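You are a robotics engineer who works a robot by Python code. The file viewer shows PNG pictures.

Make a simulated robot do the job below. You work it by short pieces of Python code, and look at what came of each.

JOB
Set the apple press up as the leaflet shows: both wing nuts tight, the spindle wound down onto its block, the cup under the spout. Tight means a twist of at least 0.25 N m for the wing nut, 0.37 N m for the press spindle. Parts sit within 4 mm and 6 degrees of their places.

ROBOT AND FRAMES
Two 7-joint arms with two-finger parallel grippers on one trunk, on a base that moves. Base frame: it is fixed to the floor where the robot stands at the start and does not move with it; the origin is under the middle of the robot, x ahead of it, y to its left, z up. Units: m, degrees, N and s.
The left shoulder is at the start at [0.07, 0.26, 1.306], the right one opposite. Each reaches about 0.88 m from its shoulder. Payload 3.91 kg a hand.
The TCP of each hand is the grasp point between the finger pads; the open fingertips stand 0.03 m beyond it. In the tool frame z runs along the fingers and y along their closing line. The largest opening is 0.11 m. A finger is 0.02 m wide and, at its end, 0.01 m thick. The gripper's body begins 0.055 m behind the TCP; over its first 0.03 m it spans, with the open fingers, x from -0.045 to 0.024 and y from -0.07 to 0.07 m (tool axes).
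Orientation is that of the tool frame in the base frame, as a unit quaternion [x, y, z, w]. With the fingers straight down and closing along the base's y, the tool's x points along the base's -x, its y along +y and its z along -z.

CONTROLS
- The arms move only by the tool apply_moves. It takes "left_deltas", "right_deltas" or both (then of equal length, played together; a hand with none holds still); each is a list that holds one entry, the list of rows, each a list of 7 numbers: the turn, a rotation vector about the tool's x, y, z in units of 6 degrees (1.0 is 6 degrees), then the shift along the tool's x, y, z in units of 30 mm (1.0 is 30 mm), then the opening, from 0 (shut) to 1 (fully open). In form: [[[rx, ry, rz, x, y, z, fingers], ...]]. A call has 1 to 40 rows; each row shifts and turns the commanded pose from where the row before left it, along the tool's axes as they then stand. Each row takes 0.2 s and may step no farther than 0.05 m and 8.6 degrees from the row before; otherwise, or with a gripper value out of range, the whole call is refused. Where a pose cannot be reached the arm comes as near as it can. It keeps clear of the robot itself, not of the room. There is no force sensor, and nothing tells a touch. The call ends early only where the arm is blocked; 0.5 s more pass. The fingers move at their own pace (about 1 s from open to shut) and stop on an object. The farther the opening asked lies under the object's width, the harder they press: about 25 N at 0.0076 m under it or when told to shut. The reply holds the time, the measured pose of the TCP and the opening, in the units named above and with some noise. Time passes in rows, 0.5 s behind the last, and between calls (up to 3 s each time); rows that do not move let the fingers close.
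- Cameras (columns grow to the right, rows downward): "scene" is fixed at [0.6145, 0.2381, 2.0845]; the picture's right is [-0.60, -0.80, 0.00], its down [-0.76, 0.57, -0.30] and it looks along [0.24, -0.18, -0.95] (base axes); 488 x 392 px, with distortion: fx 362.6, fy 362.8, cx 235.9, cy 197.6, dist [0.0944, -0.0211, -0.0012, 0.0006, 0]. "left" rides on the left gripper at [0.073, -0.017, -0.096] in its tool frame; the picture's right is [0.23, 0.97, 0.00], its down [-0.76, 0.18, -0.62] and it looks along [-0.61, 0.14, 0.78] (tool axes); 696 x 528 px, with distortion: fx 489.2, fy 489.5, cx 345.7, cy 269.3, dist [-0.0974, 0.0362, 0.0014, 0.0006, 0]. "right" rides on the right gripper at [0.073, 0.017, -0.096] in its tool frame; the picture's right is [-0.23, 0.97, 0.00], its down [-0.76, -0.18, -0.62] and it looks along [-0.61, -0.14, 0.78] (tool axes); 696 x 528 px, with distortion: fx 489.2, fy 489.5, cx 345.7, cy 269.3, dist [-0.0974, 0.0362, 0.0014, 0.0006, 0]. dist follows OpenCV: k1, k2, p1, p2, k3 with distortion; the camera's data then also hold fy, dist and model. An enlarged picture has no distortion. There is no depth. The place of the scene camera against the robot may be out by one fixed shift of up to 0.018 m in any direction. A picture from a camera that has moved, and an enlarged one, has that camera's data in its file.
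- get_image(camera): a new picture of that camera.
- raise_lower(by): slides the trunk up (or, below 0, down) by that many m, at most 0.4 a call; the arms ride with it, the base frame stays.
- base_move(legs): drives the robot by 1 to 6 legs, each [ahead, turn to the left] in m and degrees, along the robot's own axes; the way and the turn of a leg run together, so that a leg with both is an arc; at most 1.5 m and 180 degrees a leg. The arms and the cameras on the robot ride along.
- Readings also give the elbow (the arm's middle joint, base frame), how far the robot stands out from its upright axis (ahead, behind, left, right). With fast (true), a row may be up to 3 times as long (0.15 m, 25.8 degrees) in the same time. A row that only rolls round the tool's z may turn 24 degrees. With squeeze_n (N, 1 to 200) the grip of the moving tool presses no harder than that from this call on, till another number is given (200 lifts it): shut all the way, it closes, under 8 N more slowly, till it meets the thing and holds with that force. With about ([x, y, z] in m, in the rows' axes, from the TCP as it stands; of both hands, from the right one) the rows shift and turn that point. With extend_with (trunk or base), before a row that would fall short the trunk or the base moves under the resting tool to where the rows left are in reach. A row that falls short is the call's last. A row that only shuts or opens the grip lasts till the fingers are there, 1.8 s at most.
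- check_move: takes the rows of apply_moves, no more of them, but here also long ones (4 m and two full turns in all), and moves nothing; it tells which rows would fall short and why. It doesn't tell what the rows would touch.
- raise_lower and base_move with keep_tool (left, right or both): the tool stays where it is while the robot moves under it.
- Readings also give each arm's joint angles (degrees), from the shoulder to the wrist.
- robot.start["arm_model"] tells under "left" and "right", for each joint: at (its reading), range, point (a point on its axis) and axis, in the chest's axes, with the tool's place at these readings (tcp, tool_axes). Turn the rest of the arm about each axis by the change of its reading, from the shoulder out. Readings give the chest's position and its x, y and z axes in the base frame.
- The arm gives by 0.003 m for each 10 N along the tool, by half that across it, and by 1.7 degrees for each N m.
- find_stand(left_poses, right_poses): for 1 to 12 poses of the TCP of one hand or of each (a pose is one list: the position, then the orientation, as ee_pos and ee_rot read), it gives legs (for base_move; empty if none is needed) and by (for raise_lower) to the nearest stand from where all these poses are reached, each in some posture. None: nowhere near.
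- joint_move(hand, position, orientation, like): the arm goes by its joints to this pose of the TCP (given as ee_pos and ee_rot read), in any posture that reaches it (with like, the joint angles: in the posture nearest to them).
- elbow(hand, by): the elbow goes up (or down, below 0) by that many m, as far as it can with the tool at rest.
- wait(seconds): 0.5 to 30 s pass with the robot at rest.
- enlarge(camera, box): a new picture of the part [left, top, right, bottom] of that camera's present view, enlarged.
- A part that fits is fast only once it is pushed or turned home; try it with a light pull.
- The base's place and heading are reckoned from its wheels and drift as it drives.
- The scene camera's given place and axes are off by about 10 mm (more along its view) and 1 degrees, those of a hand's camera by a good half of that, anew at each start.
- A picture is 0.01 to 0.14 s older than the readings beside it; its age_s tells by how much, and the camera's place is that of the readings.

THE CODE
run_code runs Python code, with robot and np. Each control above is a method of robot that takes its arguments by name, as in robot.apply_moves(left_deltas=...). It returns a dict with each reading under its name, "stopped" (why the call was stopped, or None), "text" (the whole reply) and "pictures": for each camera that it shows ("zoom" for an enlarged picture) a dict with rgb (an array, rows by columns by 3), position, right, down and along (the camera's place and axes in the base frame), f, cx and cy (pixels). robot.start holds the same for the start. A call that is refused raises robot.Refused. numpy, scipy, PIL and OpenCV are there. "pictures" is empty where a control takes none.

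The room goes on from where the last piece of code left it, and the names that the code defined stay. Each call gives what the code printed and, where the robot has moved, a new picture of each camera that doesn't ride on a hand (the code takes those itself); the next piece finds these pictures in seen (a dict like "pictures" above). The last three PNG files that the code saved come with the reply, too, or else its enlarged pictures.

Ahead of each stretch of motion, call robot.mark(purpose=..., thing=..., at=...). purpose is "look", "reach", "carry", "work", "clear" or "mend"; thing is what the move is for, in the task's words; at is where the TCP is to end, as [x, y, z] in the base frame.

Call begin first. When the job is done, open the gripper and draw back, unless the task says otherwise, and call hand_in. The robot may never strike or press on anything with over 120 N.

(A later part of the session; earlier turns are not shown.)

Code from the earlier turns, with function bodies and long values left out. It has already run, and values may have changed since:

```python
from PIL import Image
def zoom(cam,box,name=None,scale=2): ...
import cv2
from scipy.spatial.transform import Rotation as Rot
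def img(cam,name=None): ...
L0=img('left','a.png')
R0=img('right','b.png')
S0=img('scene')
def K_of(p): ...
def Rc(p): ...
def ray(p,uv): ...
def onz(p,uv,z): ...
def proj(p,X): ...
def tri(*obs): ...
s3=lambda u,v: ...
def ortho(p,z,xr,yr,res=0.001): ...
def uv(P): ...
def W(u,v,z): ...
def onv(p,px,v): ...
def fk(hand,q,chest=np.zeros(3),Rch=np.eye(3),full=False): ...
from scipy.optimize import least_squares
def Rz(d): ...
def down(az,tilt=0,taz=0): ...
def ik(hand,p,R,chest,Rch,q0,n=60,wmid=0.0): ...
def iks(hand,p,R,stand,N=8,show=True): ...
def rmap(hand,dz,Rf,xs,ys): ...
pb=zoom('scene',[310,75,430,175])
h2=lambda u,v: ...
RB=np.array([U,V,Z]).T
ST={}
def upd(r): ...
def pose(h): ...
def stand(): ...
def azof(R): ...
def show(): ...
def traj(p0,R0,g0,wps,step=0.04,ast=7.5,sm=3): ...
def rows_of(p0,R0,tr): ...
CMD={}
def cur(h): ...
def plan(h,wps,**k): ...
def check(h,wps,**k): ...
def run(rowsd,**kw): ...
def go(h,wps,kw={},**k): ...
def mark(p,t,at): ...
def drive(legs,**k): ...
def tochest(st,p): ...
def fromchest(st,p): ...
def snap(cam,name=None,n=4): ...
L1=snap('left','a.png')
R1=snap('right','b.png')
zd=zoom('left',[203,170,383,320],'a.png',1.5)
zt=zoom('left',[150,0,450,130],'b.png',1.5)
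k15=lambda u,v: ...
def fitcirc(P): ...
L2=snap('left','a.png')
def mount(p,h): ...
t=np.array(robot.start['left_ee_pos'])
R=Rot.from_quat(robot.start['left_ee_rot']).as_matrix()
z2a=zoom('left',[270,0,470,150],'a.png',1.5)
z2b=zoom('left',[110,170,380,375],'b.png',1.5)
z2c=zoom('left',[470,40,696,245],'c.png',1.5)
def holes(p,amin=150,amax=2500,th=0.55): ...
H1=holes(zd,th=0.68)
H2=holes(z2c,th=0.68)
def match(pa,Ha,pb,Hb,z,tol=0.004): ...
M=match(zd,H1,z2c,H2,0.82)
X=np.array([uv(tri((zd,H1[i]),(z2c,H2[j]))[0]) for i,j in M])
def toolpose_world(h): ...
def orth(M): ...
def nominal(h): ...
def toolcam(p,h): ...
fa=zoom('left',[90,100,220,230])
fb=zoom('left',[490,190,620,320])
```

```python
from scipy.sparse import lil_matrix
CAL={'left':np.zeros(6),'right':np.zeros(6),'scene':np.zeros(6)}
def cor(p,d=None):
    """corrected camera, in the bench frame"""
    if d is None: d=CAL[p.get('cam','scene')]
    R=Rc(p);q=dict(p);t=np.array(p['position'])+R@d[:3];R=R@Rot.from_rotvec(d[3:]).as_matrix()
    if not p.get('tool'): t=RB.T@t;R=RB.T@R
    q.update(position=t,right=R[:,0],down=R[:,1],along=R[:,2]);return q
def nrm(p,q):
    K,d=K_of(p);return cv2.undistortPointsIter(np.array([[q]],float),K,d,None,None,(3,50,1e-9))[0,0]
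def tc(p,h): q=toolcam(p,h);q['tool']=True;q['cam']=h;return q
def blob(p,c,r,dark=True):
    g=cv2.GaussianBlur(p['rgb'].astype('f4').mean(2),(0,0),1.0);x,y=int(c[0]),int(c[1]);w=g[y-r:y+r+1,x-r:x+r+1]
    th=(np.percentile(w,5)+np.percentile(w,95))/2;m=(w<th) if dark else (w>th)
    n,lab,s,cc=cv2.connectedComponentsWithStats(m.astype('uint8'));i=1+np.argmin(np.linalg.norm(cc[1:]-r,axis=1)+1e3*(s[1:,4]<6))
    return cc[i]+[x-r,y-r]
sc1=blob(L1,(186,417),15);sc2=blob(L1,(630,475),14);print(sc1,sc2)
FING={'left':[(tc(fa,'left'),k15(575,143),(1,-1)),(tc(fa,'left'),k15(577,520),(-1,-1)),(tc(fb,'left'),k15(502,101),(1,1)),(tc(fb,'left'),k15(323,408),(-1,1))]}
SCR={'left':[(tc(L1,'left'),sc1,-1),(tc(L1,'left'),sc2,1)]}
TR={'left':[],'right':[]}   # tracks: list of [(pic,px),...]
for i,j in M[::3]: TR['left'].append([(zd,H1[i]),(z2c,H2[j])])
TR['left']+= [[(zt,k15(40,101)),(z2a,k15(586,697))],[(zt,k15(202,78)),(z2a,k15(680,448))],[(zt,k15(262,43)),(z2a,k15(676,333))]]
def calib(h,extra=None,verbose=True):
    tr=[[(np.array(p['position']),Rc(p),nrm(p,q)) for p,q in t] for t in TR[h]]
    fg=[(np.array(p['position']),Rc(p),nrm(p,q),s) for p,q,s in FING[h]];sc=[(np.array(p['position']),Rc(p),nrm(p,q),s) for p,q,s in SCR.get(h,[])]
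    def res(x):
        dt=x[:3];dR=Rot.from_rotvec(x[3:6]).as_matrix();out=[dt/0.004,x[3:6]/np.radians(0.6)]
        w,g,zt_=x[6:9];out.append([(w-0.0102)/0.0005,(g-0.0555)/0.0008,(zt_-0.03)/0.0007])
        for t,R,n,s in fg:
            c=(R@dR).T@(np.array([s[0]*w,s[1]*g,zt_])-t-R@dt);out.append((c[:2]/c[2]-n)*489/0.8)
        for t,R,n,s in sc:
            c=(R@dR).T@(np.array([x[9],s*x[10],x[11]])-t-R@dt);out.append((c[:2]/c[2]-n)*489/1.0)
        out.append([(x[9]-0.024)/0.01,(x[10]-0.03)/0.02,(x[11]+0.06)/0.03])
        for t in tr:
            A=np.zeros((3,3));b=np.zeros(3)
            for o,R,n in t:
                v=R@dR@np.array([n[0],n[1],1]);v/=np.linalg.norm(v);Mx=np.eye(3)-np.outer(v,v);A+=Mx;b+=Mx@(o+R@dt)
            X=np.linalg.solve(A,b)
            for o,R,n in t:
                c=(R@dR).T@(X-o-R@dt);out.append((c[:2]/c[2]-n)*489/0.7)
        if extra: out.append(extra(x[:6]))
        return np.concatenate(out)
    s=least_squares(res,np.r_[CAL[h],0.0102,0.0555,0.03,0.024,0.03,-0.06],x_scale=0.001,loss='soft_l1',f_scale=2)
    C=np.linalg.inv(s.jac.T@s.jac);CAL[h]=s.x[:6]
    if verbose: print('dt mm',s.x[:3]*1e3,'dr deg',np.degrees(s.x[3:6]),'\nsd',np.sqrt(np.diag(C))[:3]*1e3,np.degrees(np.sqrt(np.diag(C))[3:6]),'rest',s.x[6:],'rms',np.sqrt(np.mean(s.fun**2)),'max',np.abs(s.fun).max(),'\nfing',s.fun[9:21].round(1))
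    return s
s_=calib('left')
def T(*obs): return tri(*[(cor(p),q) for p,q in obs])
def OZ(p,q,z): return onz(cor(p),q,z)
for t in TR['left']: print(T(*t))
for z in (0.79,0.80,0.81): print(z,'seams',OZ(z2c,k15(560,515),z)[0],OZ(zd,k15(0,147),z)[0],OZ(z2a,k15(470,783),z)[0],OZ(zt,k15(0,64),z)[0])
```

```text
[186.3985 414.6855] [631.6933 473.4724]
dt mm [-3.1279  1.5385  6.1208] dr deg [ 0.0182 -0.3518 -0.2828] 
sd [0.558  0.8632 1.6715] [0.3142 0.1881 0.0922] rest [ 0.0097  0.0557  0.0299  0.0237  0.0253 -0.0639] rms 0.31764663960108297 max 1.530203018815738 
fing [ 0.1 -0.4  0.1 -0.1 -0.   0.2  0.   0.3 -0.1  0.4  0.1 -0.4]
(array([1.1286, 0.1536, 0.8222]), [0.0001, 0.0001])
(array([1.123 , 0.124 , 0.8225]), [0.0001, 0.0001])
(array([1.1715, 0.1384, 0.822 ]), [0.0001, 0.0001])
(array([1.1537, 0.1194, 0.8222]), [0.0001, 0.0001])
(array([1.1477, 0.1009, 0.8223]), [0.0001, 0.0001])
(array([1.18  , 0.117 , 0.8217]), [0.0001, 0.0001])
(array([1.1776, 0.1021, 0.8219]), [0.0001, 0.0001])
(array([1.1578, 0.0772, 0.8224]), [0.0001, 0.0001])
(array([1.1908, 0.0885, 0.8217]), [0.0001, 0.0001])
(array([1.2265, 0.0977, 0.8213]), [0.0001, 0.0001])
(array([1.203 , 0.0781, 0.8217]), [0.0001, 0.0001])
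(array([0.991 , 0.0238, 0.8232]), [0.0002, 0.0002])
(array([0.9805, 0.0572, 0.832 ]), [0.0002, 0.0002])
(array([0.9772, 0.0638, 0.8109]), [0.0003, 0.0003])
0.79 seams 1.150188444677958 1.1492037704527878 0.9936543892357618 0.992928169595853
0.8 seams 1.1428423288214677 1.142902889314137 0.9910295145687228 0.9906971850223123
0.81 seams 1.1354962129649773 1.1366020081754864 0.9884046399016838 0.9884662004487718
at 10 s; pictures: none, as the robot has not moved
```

```python
for z in (0.812,0.816):
    a=OZ(z2a,k15(355,648),z);b=OZ(z2a,k15(586,697),z);c=OZ(z2a,k15(428,320),z);d=OZ(z2a,k15(670,378),z)
    print(z,a,b,c,d,'w',np.linalg.norm(a-b),'az',np.degrees(np.arctan2(*(a+b-c-d)[1::-1])))
print('floor',fitcirc([OZ(z2a,k15(*q),0.803) for q in [(158,0),(240,118),(330,205),(430,268),(676,333),(850,305),(1040,207)]]),fitcirc([OZ(zt,k15(*q),0.803) for q in [(262,45),(350,172),(470,249),(610,274),(760,232),(870,135),(947,5)]]))
print('rim',fitcirc([OZ(z2a,k15(*q),0.82) for q in [(33,0),(120,155),(250,290),(400,385),(680,448),(880,418),(1040,353)]]),fitcirc([OZ(zt,k15(*q),0.82) for q in [(203,78),(300,223),(450,316),(610,343),(800,288),(930,172),(1012,10)]]))
for z in (0.855,0.86,0.865):
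    print(z,'peg feet',OZ(z2b,k15(125,468),z),OZ(z2b,k15(684,695),z),'corner',OZ(z2b,k15(999,497),z),'edge',OZ(z2b,k15(178,117),z),'foot',OZ(z2b,k15(982,303),0.8))
sp=(a+b)/2;ax=(a+b-c-d);ax/=np.linalg.norm(ax);G=sp-ax*0.017;azs=np.degrees(np.arctan2(ax[1],ax[0]));print(G,azs)
go('left',[((G[0],G[1],0.885),down(azs+180),0.55)]);show()
L3=snap('left','a.png')
```

```text
0.812 [0.9647 0.0094 0.812 ] [0.9943 0.0201 0.812 ] [0.9509 0.049  0.812 ] [0.9797 0.0591 0.812 ] w 0.03142291572718764 az -70.14646868725018
0.816 [0.964  0.0108 0.816 ] [0.9931 0.0213 0.816 ] [0.9503 0.0499 0.816 ] [0.9787 0.0599 0.816 ] w 0.03101687295028125 az -70.14646868725
floor (array([0.941 , 0.1235]), np.float64(0.07202474289750502), np.float64(0.00016489192229160045)) (array([0.9403, 0.1237]), np.float64(0.07298530506799301), np.float64(0.0004384798049290249))
rim (array([0.9402, 0.1241]), np.float64(0.08208861235045169), np.float64(0.0002214355365044106)) (array([0.9407, 0.1242]), np.float64(0.08218016195270333), np.float64(0.0006053631790328899))
0.855 peg feet [ 0.8995 -0.1623  0.855 ] [ 1.0213 -0.1618  0.855 ] corner [ 1.0468 -0.0778  0.855 ] edge [ 0.8833 -0.0804  0.855 ] foot [ 1.0412 -0.073   0.8   ]
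0.86 peg feet [ 0.8996 -0.1571  0.86  ] [ 1.0192 -0.1566  0.86  ] corner [ 1.0442 -0.0742  0.86  ] edge [ 0.8838 -0.0767  0.86  ] foot [ 1.0412 -0.073   0.8   ]
0.865 peg feet [ 0.8997 -0.1519  0.865 ] [ 1.017  -0.1513  0.865 ] corner [ 1.0415 -0.0705  0.865 ] edge [ 0.8842 -0.073   0.865 ] foot [ 1.0412 -0.073   0.8   ]
[0.9728 0.032  0.816 ] -70.14646868724999
err mm [-1.1 -0.1 -1.6] deg [-0.06  0.41  0.09] open 0.0614
left [0.9717 0.0319 0.8834] az 109.94 z [-0.0071 -0.001  -1.    ] open 0.0614 [88.1, 44.0, -123.2, 111.2, -57.8, -12.8, 101.1] elbow [0.96 0.23 1.28]
right [ 0.8014 -0.4562  1.19  ] az 162.58 z [ 0.002  0.    -1.   ] open 0.1099 [125.0, 31.1, -104.6, 128.6, -74.3, 25.7, -172.6] elbow [ 0.67 -0.66  1.49]
stand [  0.4666  -0.1471 -17.25     1.3046] t 11.5 stopped None
at 12 s; pictures: scene, a.png
```

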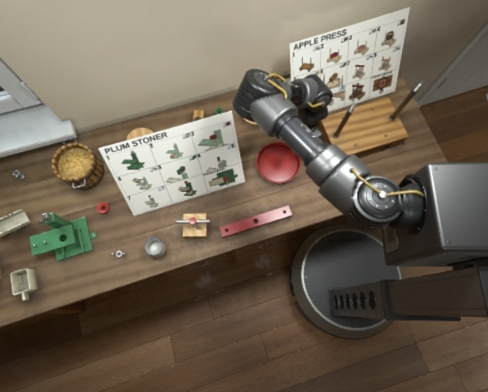

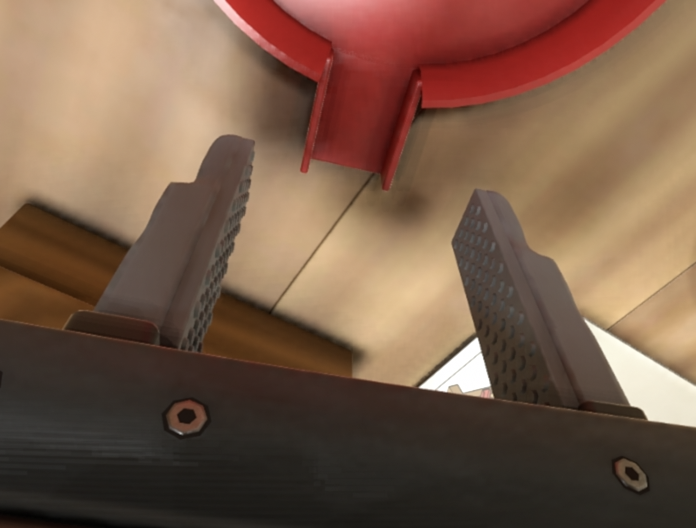

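```python
z3a=zoom('left',[270,30,470,200],'a.png',1.5);z3a['cam']='left'
z3b=zoom('left',[0,180,400,400],'b.png',1.5);z3b['cam']='left'
def Zm(cam,box,name=None,scale=1.5):
    p=zoom(cam,box,name,scale);p['cam']=cam;return p
def PJ(p,X): return proj(cor(p),X)
def toolof(p):
    """tool pose (bench frame) from the picture's camera data"""
    t,R=nominal(p['cam']);Rt=Rc(p)@R.T;return RB.T@(p['position']-Rt@t),RB.T@Rt
t,R=toolof(L3);print(t,azof(R),R[:,2],CMD['left'][0])
t,R=toolof(L2);print(t,azof(R),R[:,2])
```

```text
[0.973  0.0327 0.8833] 109.98913714834835 [-0.0069 -0.0009 -1.    ] [0.9728 0.032  0.885 ]
[0.9462 0.0597 1.0291] 108.91257522226927 [-0.0012  0.0033 -1.    ]
at 12 s; pictures: a.png, b.png
```

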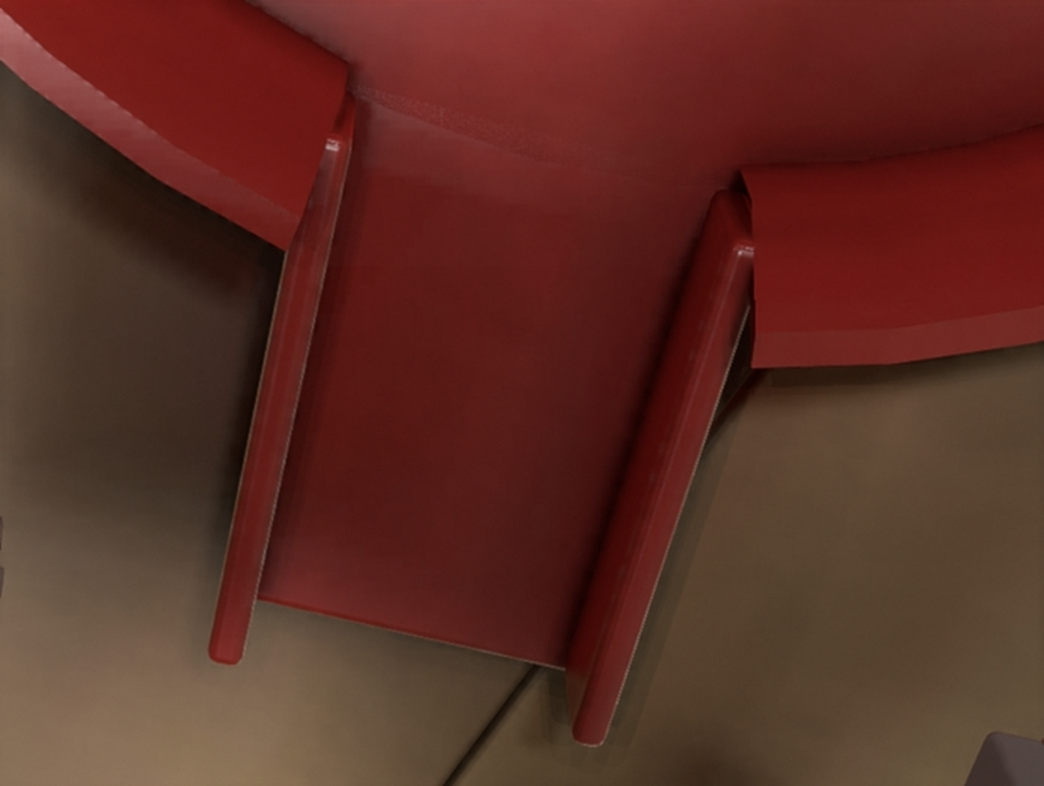

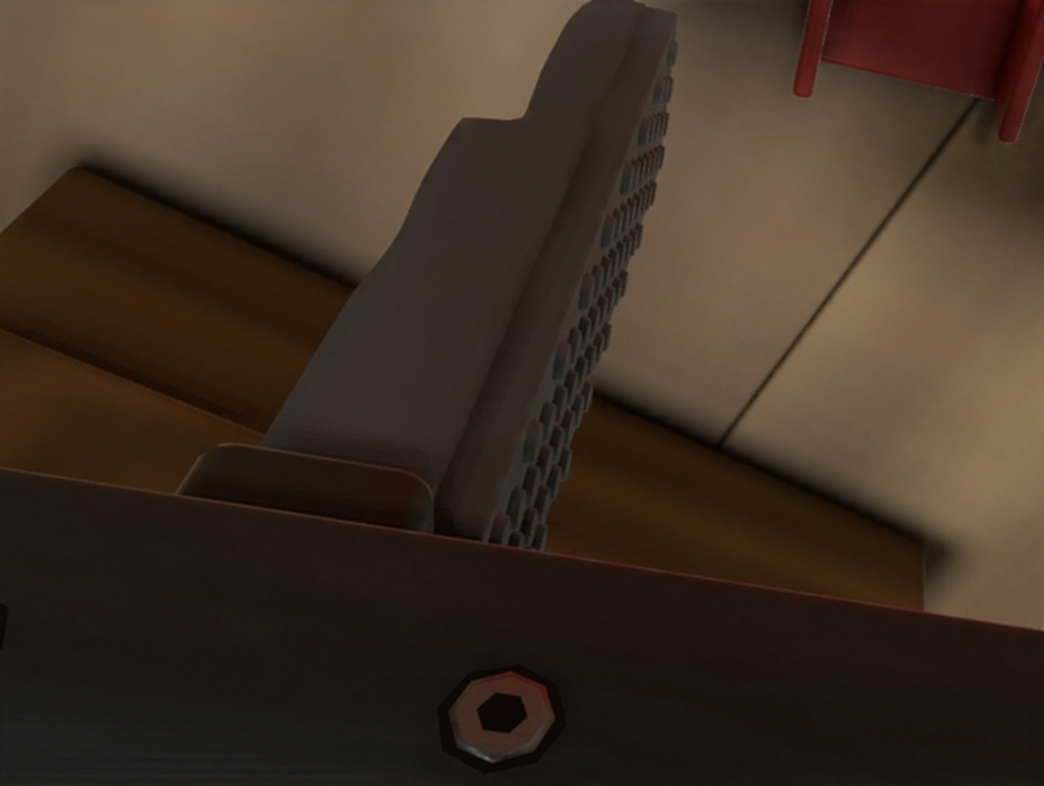

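```python
TR['left'][-3].append((z3a,k15(588,742)));TR['left'][-2].append((z3a,k15(753,368)));TR['left'][-1].append((z3a,k15(741,168)))
fa['cam']='left';fb['cam']='left'
new={'tipL':[(z2a,k15(355,648)),(z3a,k15(226,660))],'inL':[(z2a,k15(428,320)),(z3a,k15(333,145))],'inR':[(z2a,k15(670,378)),(z3a,k15(744,250))],
 'rimL':[(z2a,k15(402,386)),(z3a,k15(286,251))],'floorL':[(z2a,k15(375,615)),(z3a,k15(258,598))],'floorR':[(z2a,k15(571,658)),(z3a,k15(566,667))],
 'seam/foot':[(z2b,k15(786,197)),(z3b,k15(720,449))],'footB':[(z2b,k15(982,303)),(z3b,k15(923,542))],'footF':[(fa,k15(597,303)),(z3b,k15(78,166))]}
TR['left']+=list(new.values())
s_=calib('left')
for k,t in new.items(): print(k,T(*t))
for t in TR['left'][8:14]: print(T(*t))
```

```text
dt mm [-2.0519  1.8871  9.928 ] dr deg [ 0.3739 -0.7114 -0.2252] 
sd [0.236  0.4795 0.8686] [0.0582 0.0812 0.0684] rest [ 0.0094  0.0542  0.0299  0.0242  0.0236 -0.0627] rms 0.39773093380106067 max 2.48199359827323 
fing [-0.3 -0.1  0.1  0.1 -0.1 -0.5  0.3  0.1  0.  -0.1 -0.   0.1]
tipL (array([0.9644, 0.0084, 0.8086]), [0.0001, 0.0001])
inL (array([0.9505, 0.0485, 0.8109]), [0.0001, 0.0001])
inR (array([0.9778, 0.0595, 0.8163]), [0.0, 0.0])
rimL (array([0.9512, 0.0415, 0.8151]), [0.0001, 0.0001])
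floorL (array([0.9657, 0.0107, 0.7997]), [0.0002, 0.0002])
floorR (array([0.9921, 0.019 , 0.7974]), [0.0, 0.0])
seam/foot (array([ 0.9908, -0.0725,  0.7973]), [0.0001, 0.0001])
footB (array([ 1.041 , -0.0757,  0.7936]), [0.0002, 0.0002])
footF (array([ 0.8717, -0.0758,  0.7964]), [0.0001, 0.0001])
(array([1.1958, 0.0859, 0.8116]), [0.0001, 0.0001])
(array([1.232 , 0.0951, 0.8112]), [0.0001, 0.0001])
(array([1.2086, 0.0752, 0.8111]), [0.0001, 0.0001])
(array([0.9929, 0.0201, 0.8119]), [0.0001, 0.0001, 0.0])
(array([0.9829, 0.0539, 0.8184]), [0.0001, 0.0002, 0.0001])
(array([0.9794, 0.0606, 0.7962]), [0.0002, 0.0004, 0.0002])
at 12 s; pictures: none, as the robot has not moved
```

```python
def vkey(p): return tuple(np.round(p['position'],5))
VD={}
def cor(p,d=None):
    if d is None: d=CAL[p.get('cam','scene')]
    if not p.get('tool'): d=d+VD.get(vkey(p),0)
    R=Rc(p);q=dict(p);t=np.array(p['position'])+R@d[:3];R=R@Rot.from_rotvec(d[3:]).as_matrix()
    if not p.get('tool'): t=RB.T@t;R=RB.T@R
    q.update(position=t,right=R[:,0],down=R[:,1],along=R[:,2]);return q
def calib(h,sp=0.0004,sr=0.05,verbose=True,px=0.5):
    keys=sorted({vkey(p) for t in TR[h] for p,q in t});ki={k:i for i,k in enumerate(keys)}
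    ob=[(j,ki[vkey(p)],np.array(p['position']),Rc(p),np.r_[nrm(p,q),1]) for j,t in enumerate(TR[h]) for p,q in t]
    if ob: J_,I_,O_,R_,N_=[np.array([o[k] for o in ob]) for k in range(5)]
    fg=[(np.array(p['position']),Rc(p),nrm(p,q),s) for p,q,s in FING[h]];sc=[(np.array(p['position']),Rc(p),nrm(p,q),s) for p,q,s in SCR.get(h,[])]
    pri=FPRI.get(h,FPRI['def'])
    def res(x):
        dt=x[:3];dR=Rot.from_rotvec(x[3:6]).as_matrix();out=[dt/0.005,x[3:6]/np.radians(0.6)]
        w,g,zt_=x[6:9];out.append((x[6:12]-pri[0])/pri[1])
        for t,R,n,s in fg:
            c=(R@dR).T@(np.array([s[0]*w,s[1]*g,zt_])-t-R@dt);out.append((c[:2]/c[2]-n)*489/0.7)
        for t,R,n,s in sc:
            c=(R@dR).T@(np.array([x[9],s*x[10],x[11]])-t-R@dt);out.append((c[:2]/c[2]-n)*489/1.5)
        if ob:
            vd=x[12:].reshape(-1,6);out.append((vd/np.r_[[sp]*3,[np.radians(sr)]*3]).ravel())
            D=vd+x[:6];Rr=R_@Rot.from_rotvec(D[:,3:]).as_matrix()[I_];Oo=O_+np.einsum('nij,nj->ni',R_,D[I_,:3])
            v=np.einsum('nij,nj->ni',Rr,N_);v/=np.linalg.norm(v,axis=1)[:,None];Mx=np.eye(3)-v[:,:,None]*v[:,None,:]
            A=np.zeros((len(TR[h]),3,3));b=np.zeros((len(TR[h]),3));np.add.at(A,J_,Mx);np.add.at(b,J_,np.einsum('nij,nj->ni',Mx,Oo))
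            X=np.linalg.solve(A,b[...,None])[...,0];c=np.einsum('nji,nj->ni',Rr,X[J_]-Oo)
            out.append(((c[:,:2]/c[:,2:]-N_[:,:2])*489/px).ravel())
        return np.concatenate(out)
    s=least_squares(res,np.r_[CAL[h],pri[0],np.zeros(6*len(keys))],x_scale=0.001,loss='soft_l1',f_scale=2)
    C=np.linalg.inv(s.jac.T@s.jac);CAL[h]=s.x[:6]
    for k,i in ki.items(): VD[k]=s.x[12+6*i:18+6*i]
    vd=s.x[12:].reshape(-1,6)
    if verbose: print('dt mm',s.x[:3]*1e3,'dr deg',np.degrees(s.x[3:6]),'\nsd',np.sqrt(np.diag(C))[:3]*1e3,np.degrees(np.sqrt(np.diag(C))[3:6]),'rest',s.x[6:12],'rms %.2f max %.2f'%(np.sqrt(np.mean(s.fun**2)),np.abs(s.fun).max()),'view dev',(np.abs(vd[:,:3]).max()*1e3,np.degrees(np.abs(vd[:,3:]).max())) if ob else '')
    return s
FPRI={'def':(np.array([0.010,0.0555,0.03,0.024,0.03,-0.06]),np.array([0.0005,0.0006,0.0006,0.01,0.02,0.03]))}
for sp,sr in ((0.0008,0.15),(0.0004,0.05)):
    s_=calib('left',sp,sr)
    for k,t in new.items(): print(k,T(*t))
    print(T(*TR['left'][3]))
```

```text
dt mm [-2.9409  1.8118  6.4252] dr deg [ 0.1529 -0.4161 -0.2372] 
sd [0.7225 0.7183 1.428 ] [0.2529 0.2522 0.0955] rest [ 0.0097  0.0556  0.03    0.0238  0.025  -0.064 ] rms 0.28 max 1.29 view dev (np.float64(0.3043716630144871), np.float64(0.05958175764763513))
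tipL (array([0.9639, 0.0097, 0.8118]), [0.0002, 0.0002])
inL (array([0.95  , 0.0492, 0.8119]), [0.0001, 0.0001])
inR (array([0.9764, 0.0612, 0.8221]), [0.0, 0.0])
rimL (array([0.9506, 0.0423, 0.8169]), [0.0001, 0.0001])
floorL (array([0.9652, 0.0119, 0.8028]), [0.0001, 0.0001])
floorR (array([0.9913, 0.0206, 0.8017]), [0.0001, 0.0001])
seam/foot (array([ 0.9904, -0.071 ,  0.8009]), [0.0002, 0.0002])
footB (array([ 1.0404, -0.0738,  0.7979]), [0.0001, 0.0001])
footF (array([ 0.8714, -0.0751,  0.7987]), [0.0, 0.0])
(array([1.1571, 0.1193, 0.8164]), [0.0, 0.0])
dt mm [-2.8191  1.8364  7.2856] dr deg [ 0.212  -0.4533 -0.2399] 
sd [0.4782 0.5043 1.2819] [0.1493 0.1652 0.0824] rest [ 0.0096  0.0553  0.0299  0.0237  0.0247 -0.0636] rms 0.31 max 1.46 view dev (np.float64(0.35136687656537074), np.float64(0.03213584772722936))
tipL (array([0.9641, 0.0093, 0.8109]), [0.0001, 0.0001])
inL (array([0.9502, 0.049 , 0.8115]), [0.0001, 0.0001])
inR (array([0.9767, 0.0608, 0.8207]), [0.0, 0.0])
rimL (array([0.9508, 0.0421, 0.8164]), [0.0001, 0.0001])
floorL (array([0.9654, 0.0115, 0.8019]), [0.0001, 0.0001])
floorR (array([0.9916, 0.0202, 0.8004]), [0.0001, 0.0001])
seam/foot (array([ 0.9907, -0.0715,  0.7998]), [0.0002, 0.0002])
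footB (array([ 1.0408, -0.0744,  0.7966]), [0.0002, 0.0002])
footF (array([ 0.8716, -0.0754,  0.798 ]), [0.0, 0.0])
(array([1.1563, 0.119 , 0.8169]), [0.0, 0.0])
at 12 s; pictures: none, as the robot has not moved
```

```python
ZT=0.799
G=np.array([0.9784,0.0152,0])-ax*0.0205
def grip(h,g,n=1,**kw):
    r=run({h:[[0,0,0,0,0,0,g]]*n},**kw);print('opening',ST[h+'_opening']);return r
go('left',[((G[0],G[1],0.8310),None,0.42,0.02)])
grip('left',0.0)
L4=snap('left','a.png',1);print(toolof(L4))
```

```text
err mm [ 1.4 -1.  -1. ] deg [-0.1   0.05  0.17] open 0.0469
opening 0.0336
(array([0.9737, 0.0347, 0.8309]), array([[-0.3402,  0.9403, -0.0003],
       [ 0.9403,  0.3402, -0.002 ],
       [-0.0018, -0.0009, -1.    ]]))
at 14 s; pictures: scene, a.png
```

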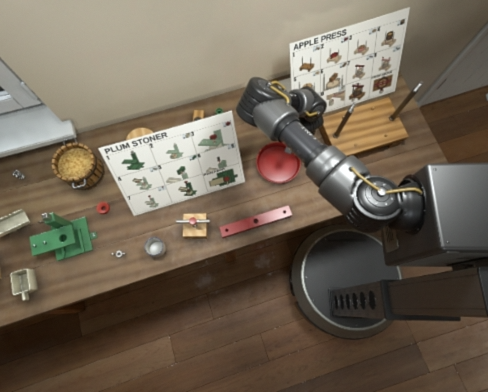

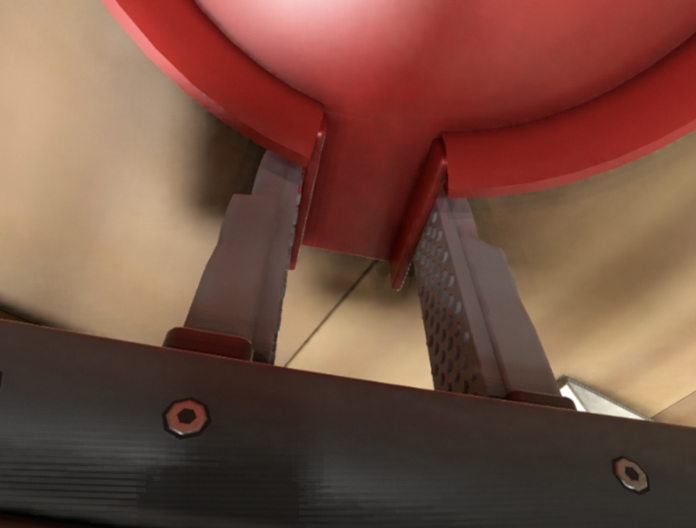

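```python
z4=Zm('left',[90,0,696,400])
mark('carry','tray',(0.865,-0.215,0.893))
go('left',[((G[0],G[1],0.875),None,0.0,0.012)])
L5=snap('left','a.png',1);print(toolof(L5))
Image.fromarray(np.hstack([L4['rgb'],L5['rgb']])).save('a.png')
```

```text
err mm [-0.3 -1.5  0. ] deg [0.1  0.21 0.01] open 0.0
(array([0.9732, 0.0335, 0.873 ]), array([[-0.3397,  0.9405, -0.0046],
       [ 0.9405,  0.3397,  0.0018],
       [ 0.0033, -0.0037, -1.    ]]))
at 16 s; pictures: scene, a.png
```

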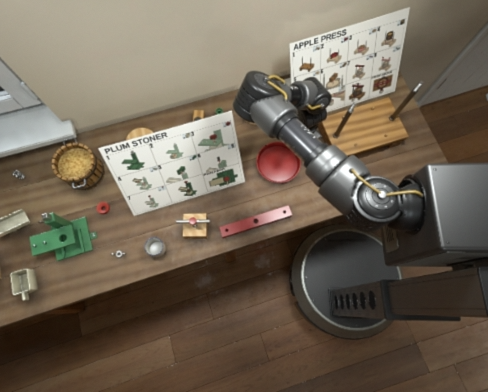

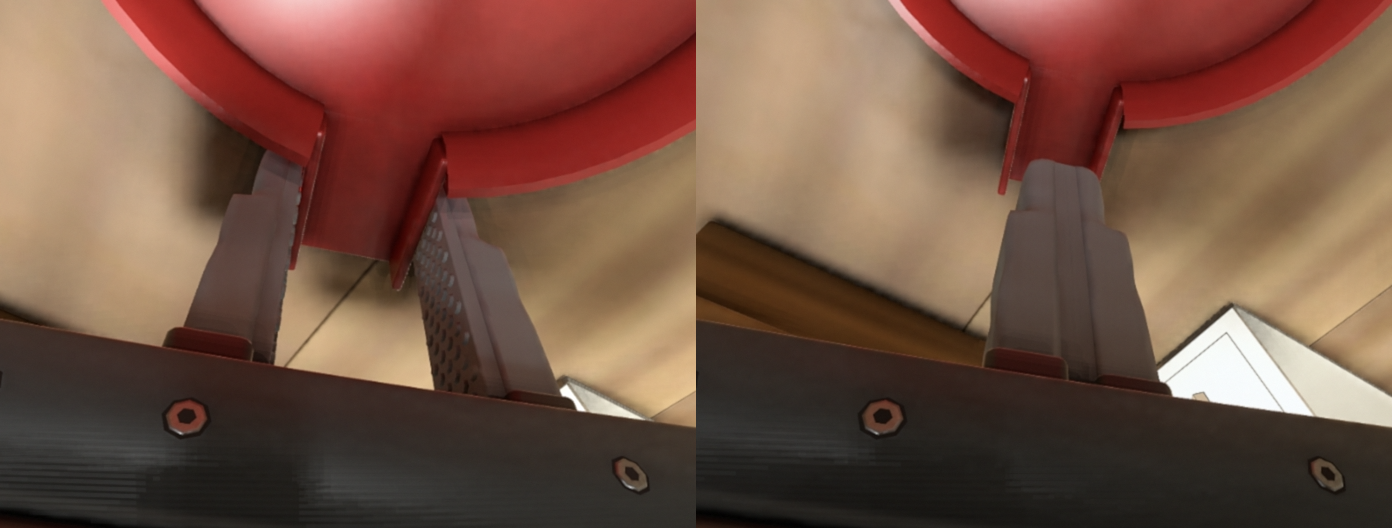

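```python
z5=Zm('left',[270,30,470,200],'b.png')
Image.fromarray(z4['rgb']).resize((1392,1048),Image.LANCZOS).save('a.png')
for n,P in dict(tipL=(0.9641,0.0093,0.8109),tipR=T(*TR['left'][11])[0],rimR=T(*TR['left'][12])[0],rimL=(0.9508,0.0421,0.8164)).items(): print(n,P,PJ(z4,P)*2+.5,PJ(z5,P)*1.5+.25)
```

```text
tipL (0.9641, 0.0093, 0.8109) [[449.1812 609.2854]] [[205.9872 730.249 ]]
tipR [0.9925 0.0212 0.8144] [[677.9223 659.6681]] [[585.3879 814.6838]]
rimR [0.9825 0.0548 0.8206] [[788.9668 458.8512]] [[758.6824 433.4067]]
rimL (0.9508, 0.0421, 0.8164) [[479.6424 384.2769]] [[266.8238 313.9365]]
at 16 s; pictures: b.png, a.png
```

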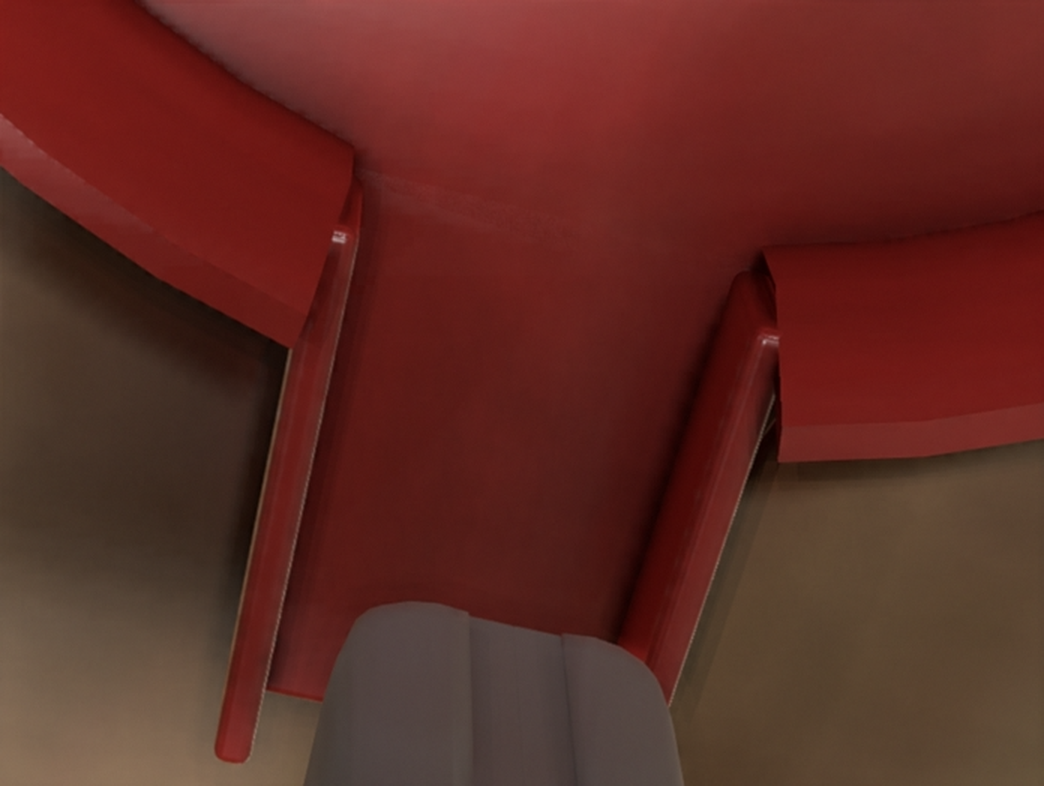

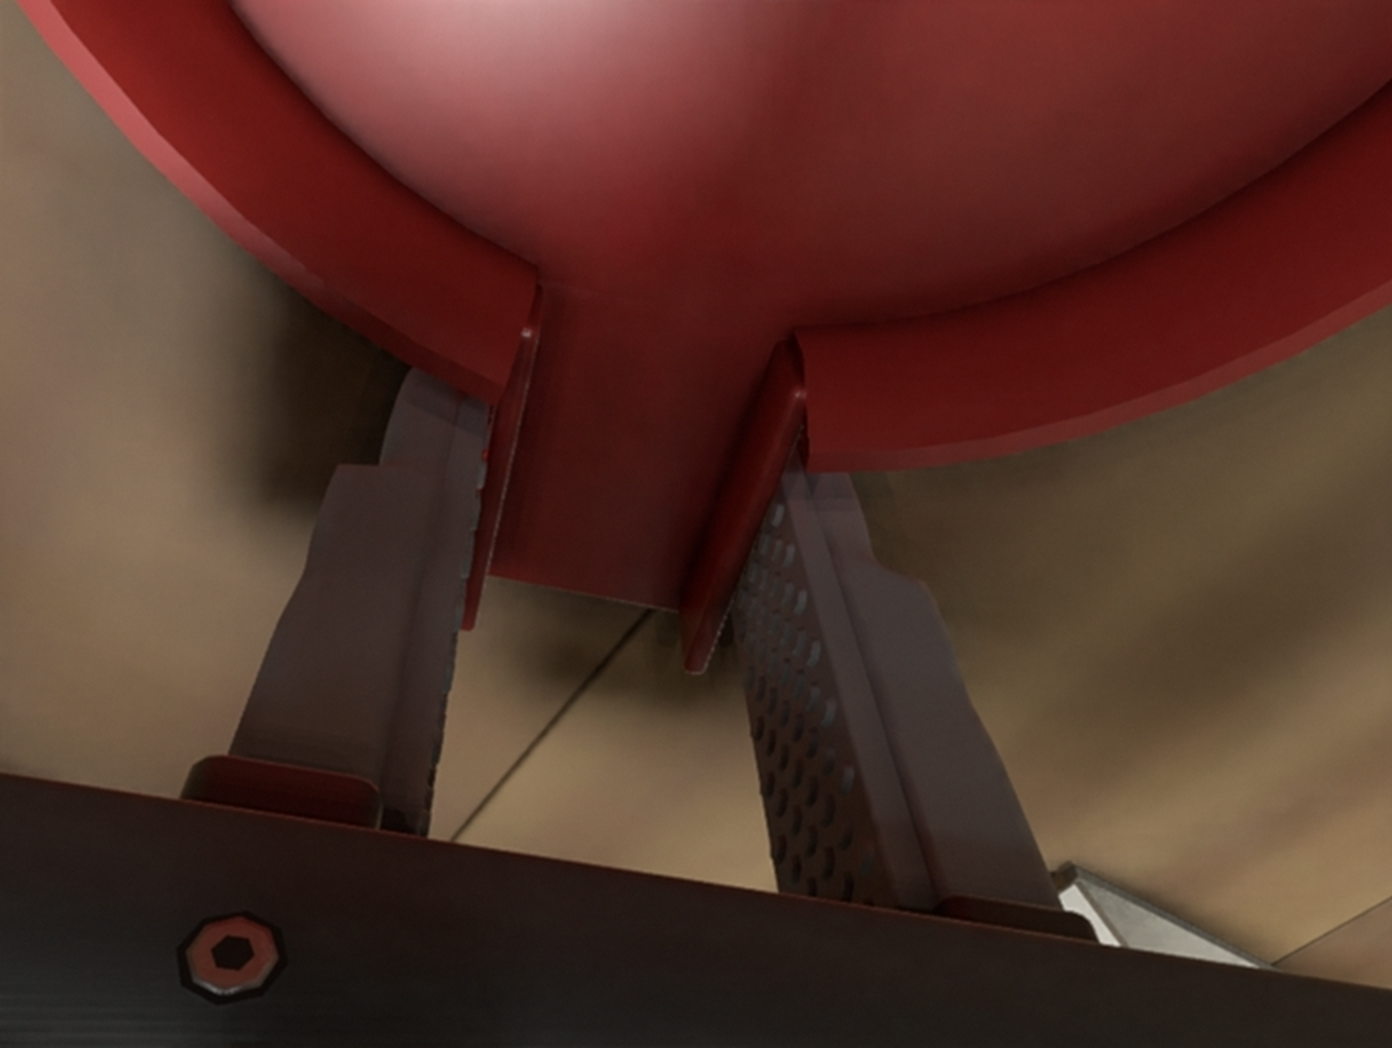

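```python
fra=Zm('right',[90,200,220,330]);frb=Zm('right',[500,110,630,240])
for f,n in((fra,'a.png'),(frb,'b.png')):
    Image.fromarray(cv2.resize(np.clip(f['rgb']*1.6,0,255).astype('uint8'),None,fx=1.5,fy=1.5,interpolation=cv2.INTER_CUBIC)).save(n)
zr1=Zm('right',[490,0,696,155],'c.png')
R2=snap('right')
print('leafP corner',OZ(L1,(461,191),ZT),OZ(L1,(578,205),ZT))
```

```text
leafP corner [1.1004 0.2668 0.799 ] [1.0969 0.3751 0.799 ]
at 16 s; pictures: a.png, b.png, c.png
```

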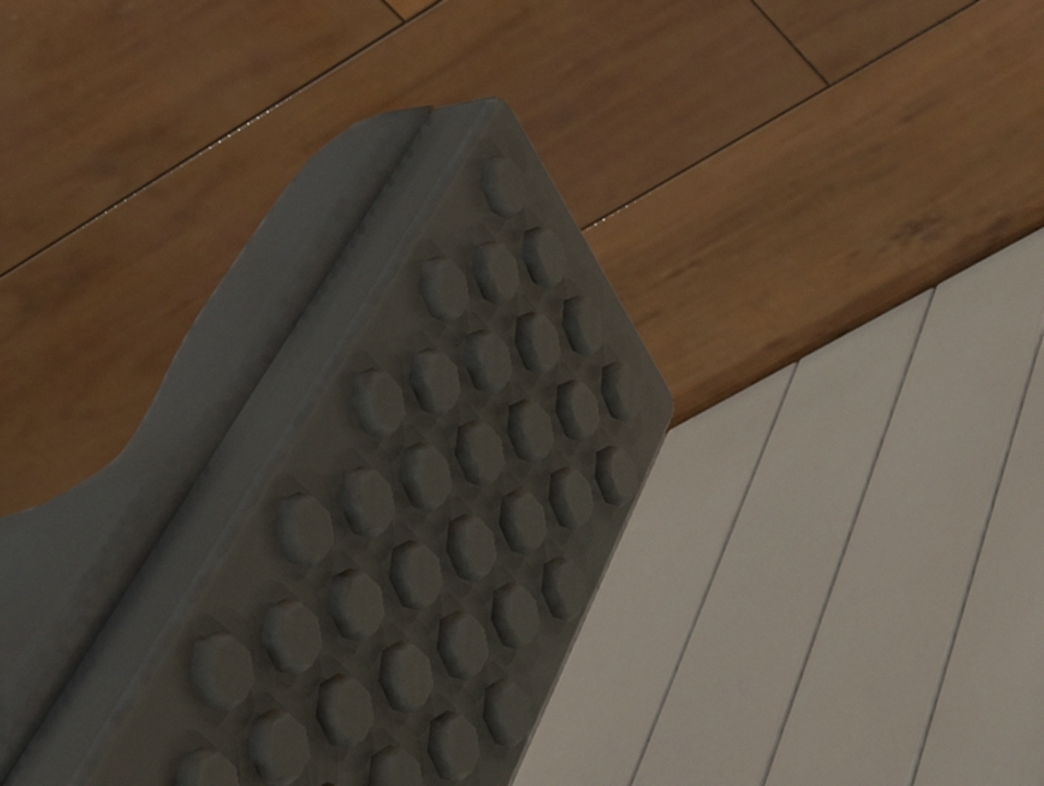

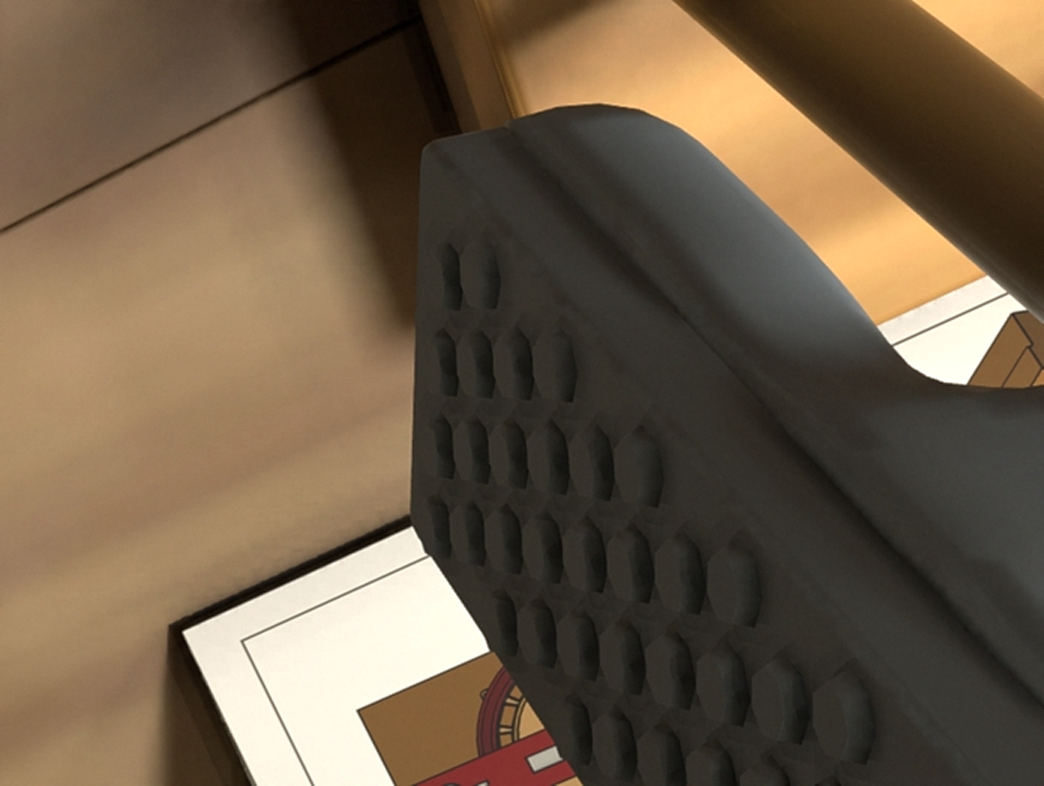

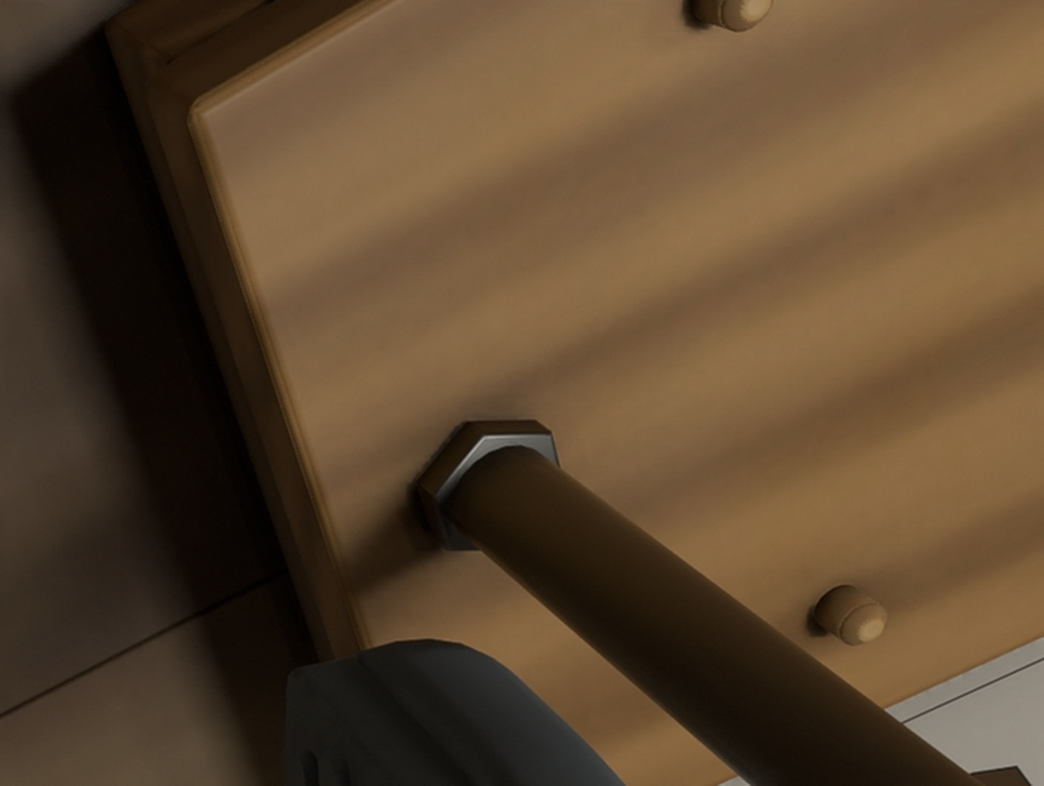

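```python
sL=calib('left',0.0005,0.08)
FPRI['right']=(sL.x[6:12].copy(),np.array([0.0002,0.0002,0.0003,0.0003,0.0003,0.0005]))
FING['right']=[(tc(fra,'right'),k15(503,96),(1,-1)),(tc(fra,'right'),k15(677,410),(-1,-1)),(tc(frb,'right'),k15(422,143),(1,1)),(tc(frb,'right'),k15(411,520),(-1,1))]
SCR['right']=[(tc(R2,'right'),blob(R2,(80,507),13),-1),(tc(R2,'right'),blob(R2,(550,455),16),1)];print([s[1] for s in SCR['right']])
sR=calib('right')
pb['cam']='scene';S0['cam']='scene'
# model: cu,cv,yaw,ztop,a(peg),b(post),hl,hw,hpeg,hnut,htop,hsh
def PM(x,n):
    cu,cv_,yaw,zt_,a,b,hl,hw,hp,hn,ht,hs,ft=x[:13];sg=lambda c:{'F':-1,'B':1,'L':1,'R':-1}[c]
    k,w=n.split('_')
    if k=='c': p=[sg(w[0])*hw,sg(w[1])*hl,zt_]
    if k=='f': p=[sg(w[0])*(hw-ft),sg(w[1])*(hl-ft),ZT]
    if k=='p': p=[sg(w[0])*a,sg(w[1])*a,zt_+hp]
    if k=='p0': p=[sg(w[0])*a,sg(w[1])*a,zt_]
    if k=='n': p=[0,sg(w)*b,zt_+hn]
    if k=='t': p=[0,sg(w)*b,zt_+ht]
    if k=='s': p=[0,sg(w)*b,zt_+hs]
    return Rz(yaw)@np.array(p)+[cu,cv_,0]
OB=[(pb,h2(245,650),'c_FL'),(pb,h2(786,482),'c_FR'),(pb,h2(635,181),'c_BR'),(pb,h2(113,334),'c_BL'),(pb,h2(389,539),'p_FL'),(pb,h2(621,468),'p_FR'),(pb,h2(518,257),'p_BR'),
 (pb,h2(236,469),'n_L'),(pb,h2(662,338),'n_R'),(pb,h2(374,220),'t_L'),(pb,h2(875,72),'t_R'),(pb,h2(343,275),'s_L'),(pb,h2(831,130),'s_R'),(pb,h2(226,700),'f_FL'),
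 (z2b,k15(104,508),'p_FL'),(z2b,k15(680,736),'p_BL'),(z2b,k15(125,468),'p0_FL'),(z2b,k15(684,696),'p0_BL'),(z2b,k15(999,498),'c_BL'),(z2b,k15(517,445),'n_L'),(z2b,k15(982,303),'f_BL'),(fa,k15(597,303),'f_FL'),(z3b,k15(923,542),'f_BL'),(z3b,k15(78,166),'f_FL'),
 (zr1,k15(871,628),'p_BR'),(zr1,k15(840,609),'p0_BR'),(zr1,k15(754,6),'p_FR'),(zr1,k15(196,110),'c_FR'),(zr1,k15(500,491),'n_R'),(zr1,k15(106,22),'f_FR')]
X0=np.array([0.959,-0.215,0,0.86,0.059,0.11,0.138,0.086,0.011,0.006,0.217,0.176,0.002])
def fitpress(OB,x0=X0,fixshape=None):
    keys=sorted({vkey(p) for p,q,n in OB});cams={vkey(p):p.get('cam','scene') for p,q,n in OB}
    sig={'scene':np.r_[[0.03]*3,[0.03]*3],'left':np.r_[[0.001]*3,[0.003]*3],'right':np.r_[[0.002]*3,[0.007]*3]}
    pre=[(cor(p),nrm(p,q),n,keys.index(vkey(p)),p['f']) for p,q,n in OB];pre=[(c['position'],Rc(c),m,n,i,f) for c,m,n,i,f in pre]
    def res(x):
        D=x[13:].reshape(-1,6);out=[(D/np.array([sig[cams[k]] for k in keys])).ravel()];dR=Rot.from_rotvec(D[:,3:]).as_matrix()
        if fixshape is not None: out.append((x[3:13]-fixshape[3:13])/0.0005)
        for t,R,m,n,i,f in pre:
            c=(R@dR[i]).T@(PM(x,n)-t-R@D[i,:3]);out.append((c[:2]/c[2]-m)*f/(1.0 if n[0] in 'pt' else 2.0))
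        return np.concatenate(out)
    s=least_squares(res,np.r_[x0[:13],np.zeros(6*len(keys))],x_scale=np.r_[[0.001]*2,0.1,[0.001]*(10+6*len(keys))],loss='soft_l1',f_scale=2)
    C=np.sqrt(np.diag(np.linalg.pinv(s.jac.T@s.jac)));print('press',s.x[:13],'\nsd',C[:4],'rms %.2f max %.2f'%(np.sqrt(np.mean(s.fun**2)),np.abs(s.fun).max()))
    for k,d in zip(keys,s.x[13:].reshape(-1,6)): print(cams[k],(d[:3]*1e3).round(1),np.degrees(d[3:]).round(2))
    return s.x[:13],dict(zip(keys,s.x[13:].reshape(-1,6)))
XP,DD=fitpress(OB)
```

```text
dt mm [-2.8897  1.8341  6.8698] dr deg [ 0.1873 -0.4311 -0.2376] 
sd [0.5597 0.5624 1.3354] [0.1796 0.1941 0.0867] rest [ 0.0097  0.0555  0.03    0.0237  0.0249 -0.0638] rms 0.30 max 1.37 view dev (np.float64(0.3257780256741542), np.float64(0.04792534732563059))
[array([ 78.5166, 505.6588]), array([549.6997, 453.8365])]
dt mm [-0.081  -0.9567  9.2979] dr deg [ 0.3619 -0.0964  0.0516] 
sd [0.2283 0.6353 0.4524] [0.2795 0.0994 0.0977] rest [ 0.0096  0.0555  0.0299  0.0238  0.0249 -0.0637] rms 0.50 max 1.86 view dev 
press [ 0.9575 -0.2061  0.7057  0.8662  0.0579  0.1083  0.134   0.0852  0.0108  0.0072  0.2204  0.1793  0.0013] 
sd [0.001  0.0013 0.1921 0.0009] rms 0.92 max 4.69
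right [-0.1 -0.3 -2.2] [-0.33 -0.18 -0.51]
scene [ 11.3  15.8 -12.4] [-0.77 -0.76 -0.65]
left [ 0.  -0.   0.6] [ 0.08  0.02 -0.02]
left [ 0.2  0.  -0. ] [-0.    0.03 -0.  ]
at 16 s; pictures: none, as the robot has not moved
```

```python
def edges_circle(p,c,r,z,a0,a1,n=40,w=0.003,chan=None,sign=0):
    """refine a horizontal circle's edge points in a picture"""
    cp=cor(p);im=cv2.GaussianBlur(p['rgb'].astype('f4'),(0,0),0.8);out=[]
    for a in np.radians(np.linspace(a0,a1,n)):
        rs=np.linspace(r-w,r+w,61);P=np.c_[c[0]+rs*np.cos(a),c[1]+rs*np.sin(a),np.full(61,z)];q=proj(cp,P).astype('f4')
        if q.min()<2 or q[:,0].max()>im.shape[1]-3 or q[:,1].max()>im.shape[0]-3: continue
        v=cv2.remap(im,q[None,:,0],q[None,:,1],cv2.INTER_LINEAR)[0];v=v if chan is None else (v@np.array(chan,'f4'))[:,None]
        d=np.gradient(v,axis=0);g=np.linalg.norm(d,axis=1) if sign==0 else sign*d.sum(1);i=g[2:-2].argmax()+2;out.append(q[i])
    return np.array(out)
def rfit(P):
    P=np.array(P)
    for _ in range(4):
        c,r,s=fitcirc(P);e=np.abs(np.linalg.norm(P[:,:2]-c,axis=1)-r);P=P[e<max(2.2*s,1e-4)]
    return c,r,s,len(P)
for p,n in((L1,'L1'),(L2,'L2'),(L3,'L3'),(L4,'L4'),(L5,'L5')):
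    E=edges_circle(p,(0.9415,0.123),0.082,0.8185,-180,180,180,0.005,chan=[1,-1,0],sign=-1)
    print(n,[rfit([OZ(p,q,z) for q in E]) for z in (0.8185,)])
print(OZ(z5,k15(232,758),0.812),OZ(z5,k15(339,237),0.812),OZ(z5,k15(769,341),0.812))
def rimgrip(c,ga,zt,tilt=24,side=-90):
    er=np.array([np.cos(np.radians(ga)),np.sin(np.radians(ga)),0]);R=down(ga+side,tilt,ga+180)
    tip=np.array([c[0],c[1],zt+0.0055])+er*0.0743
    return tip-0.03*R[:,2],R
def qpath(h,poses,st=None,q0=None):
    st=st or stand();q=np.array(q0 if q0 is not None else ST[h+'_joint angles'])
    for p,R in poses:
        q,e,P=ik(h,np.array(p),R,np.array([st[0],st[1],st[3]]),Rz(st[2]),q,wmid=0.1);print(np.round(p,3),'e %.4f'%e,q.round(0),'elb',P[3].round(2),'j5',P[4].round(2))
TC=np.array([0.9425,0.1225]);GA=135
pg,Rg=rimgrip(TC,GA,ZT);pp,Rp=rimgrip(XP[:2],GA-109.2,XP[3])
qpath('left',[(pg-0.04*Rg[:,2],Rg),(pg,Rg),(pg+[0,0,0.2],Rg),(pg+[0.03,-0.1,0.31],Rz(-40)@Rg),(pp+[0,0,0.245],Rp),(pp+[0,0,0.1],Rp),(pp,Rp)])
```

```text
L1 [(array([0.9393, 0.1238]), np.float64(0.0827345889311034), np.float64(0.00014110871902671887), 66)]
L2 [(array([0.9423, 0.1218]), np.float64(0.07900428566692476), np.float64(0.0008204139019129384), 54)]
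L3 [(array([0.9392, 0.1254]), np.float64(0.08319703719758577), np.float64(0.0004066366804447291), 39)]
L4 [(array([0.9415, 0.1257]), np.float64(0.08456660767644013), np.float64(8.899266457335108e-05), 39)]
L5 [(array([0.9416, 0.1235]), np.float64(0.08256631932444895), np.float64(0.00023760679562705576), 40)]
[0.9668 0.0088 0.812 ] [0.9527 0.0479 0.812 ] [0.9818 0.0584 0.812 ]
[0.87  0.195 0.868] e 0.0000 [  54.   90. -111.  126.  -12.  -24.  -19.] elb [0.74 0.44 1.28] j5 [0.81 0.3  1.1 ]
[0.881 0.184 0.832] e 0.0000 [ 38.  84. -98. 121.  -9. -25. -19.] elb [0.76 0.43 1.24] j5 [0.82 0.29 1.07]
[0.881 0.184 1.032] e 0.0000 [ 35. 105. -58. 144. -43. -14.   8.] elb [0.69 0.44 1.37] j5 [0.82 0.27 1.28]
[0.911 0.084 1.142] e 0.0000 [ 90.  79. -67. 141. -80.  20.  -1.] elb [0.81 0.4  1.31] j5 [0.88 0.19 1.38]
[ 1.035 -0.168  1.144] e 0.0000 [ 112.   19. -115.   80.  -69.   47.  -74.] elb [0.97 0.07 1.43] j5 [ 1.07 -0.13  1.39]
[ 1.035 -0.168  0.999] e 0.0000 [  96.   19. -115.   76.  -64.   34.  -77.] elb [0.99 0.07 1.32] j5 [ 1.09 -0.13  1.25]
[ 1.035 -0.168  0.899] e 0.0000 [  84.   16. -114.   65.  -62.   29.  -85.] elb [0.98 0.05 1.25] j5 [ 1.1  -0.13  1.15]
at 16 s; pictures: none, as the robot has not moved
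```

```python
TC=np.array([0.9422,0.1228]);pg,Rg=rimgrip(TC,GA,ZT)
print('camera',pg+Rg@[0.073,-0.017,-0.096],'body',[pg+Rg@[x,y,-0.055] for x in(-0.045,0.024) for y in(-.07,.07)])
mark('mend','tray',pg)
wp=[((0.93,0.12,0.885),down(80,12,GA+180),0.15),(pg-0.035*Rg[:,2],Rg,0.25)]
check('left',wp);go('left',wp);show()
L6=snap('left','a.png',1);print(toolof(L6)[0],CMD['left'][0])
```

```text
camera [0.8941 0.2742 0.9127] body [array([0.7882, 0.2132, 0.8537]), array([0.8786, 0.1227, 0.9106]), array([0.837 , 0.262 , 0.8537]), array([0.9274, 0.1715, 0.9106])]
12 rows: every row is in reach
err mm [ 0.5 -0.6 -0.2] deg [-0.29  0.16 -0.13] open 0.03
left [0.8715 0.1934 0.8637] az 44.87 z [ 0.2844 -0.2929 -0.9129] open 0.03 [69.4, 89.5, -127.3, 125.7, -11.5, -24.2, -18.5] elbow [0.74 0.44 1.27]
right [ 0.8014 -0.4561  1.19  ] az 162.58 z [ 0.002  0.    -1.   ] open 0.1099 [125.6, 31.2, -104.3, 128.3, -74.6, 26.5, -172.9] elbow [ 0.67 -0.66  1.49]
stand [  0.4666  -0.1471 -17.25     1.2986] t 18.9 stopped None
[0.8699 0.1932 0.8639] [0.871  0.194  0.8639]
at 19 s; pictures: scene, a.png
```

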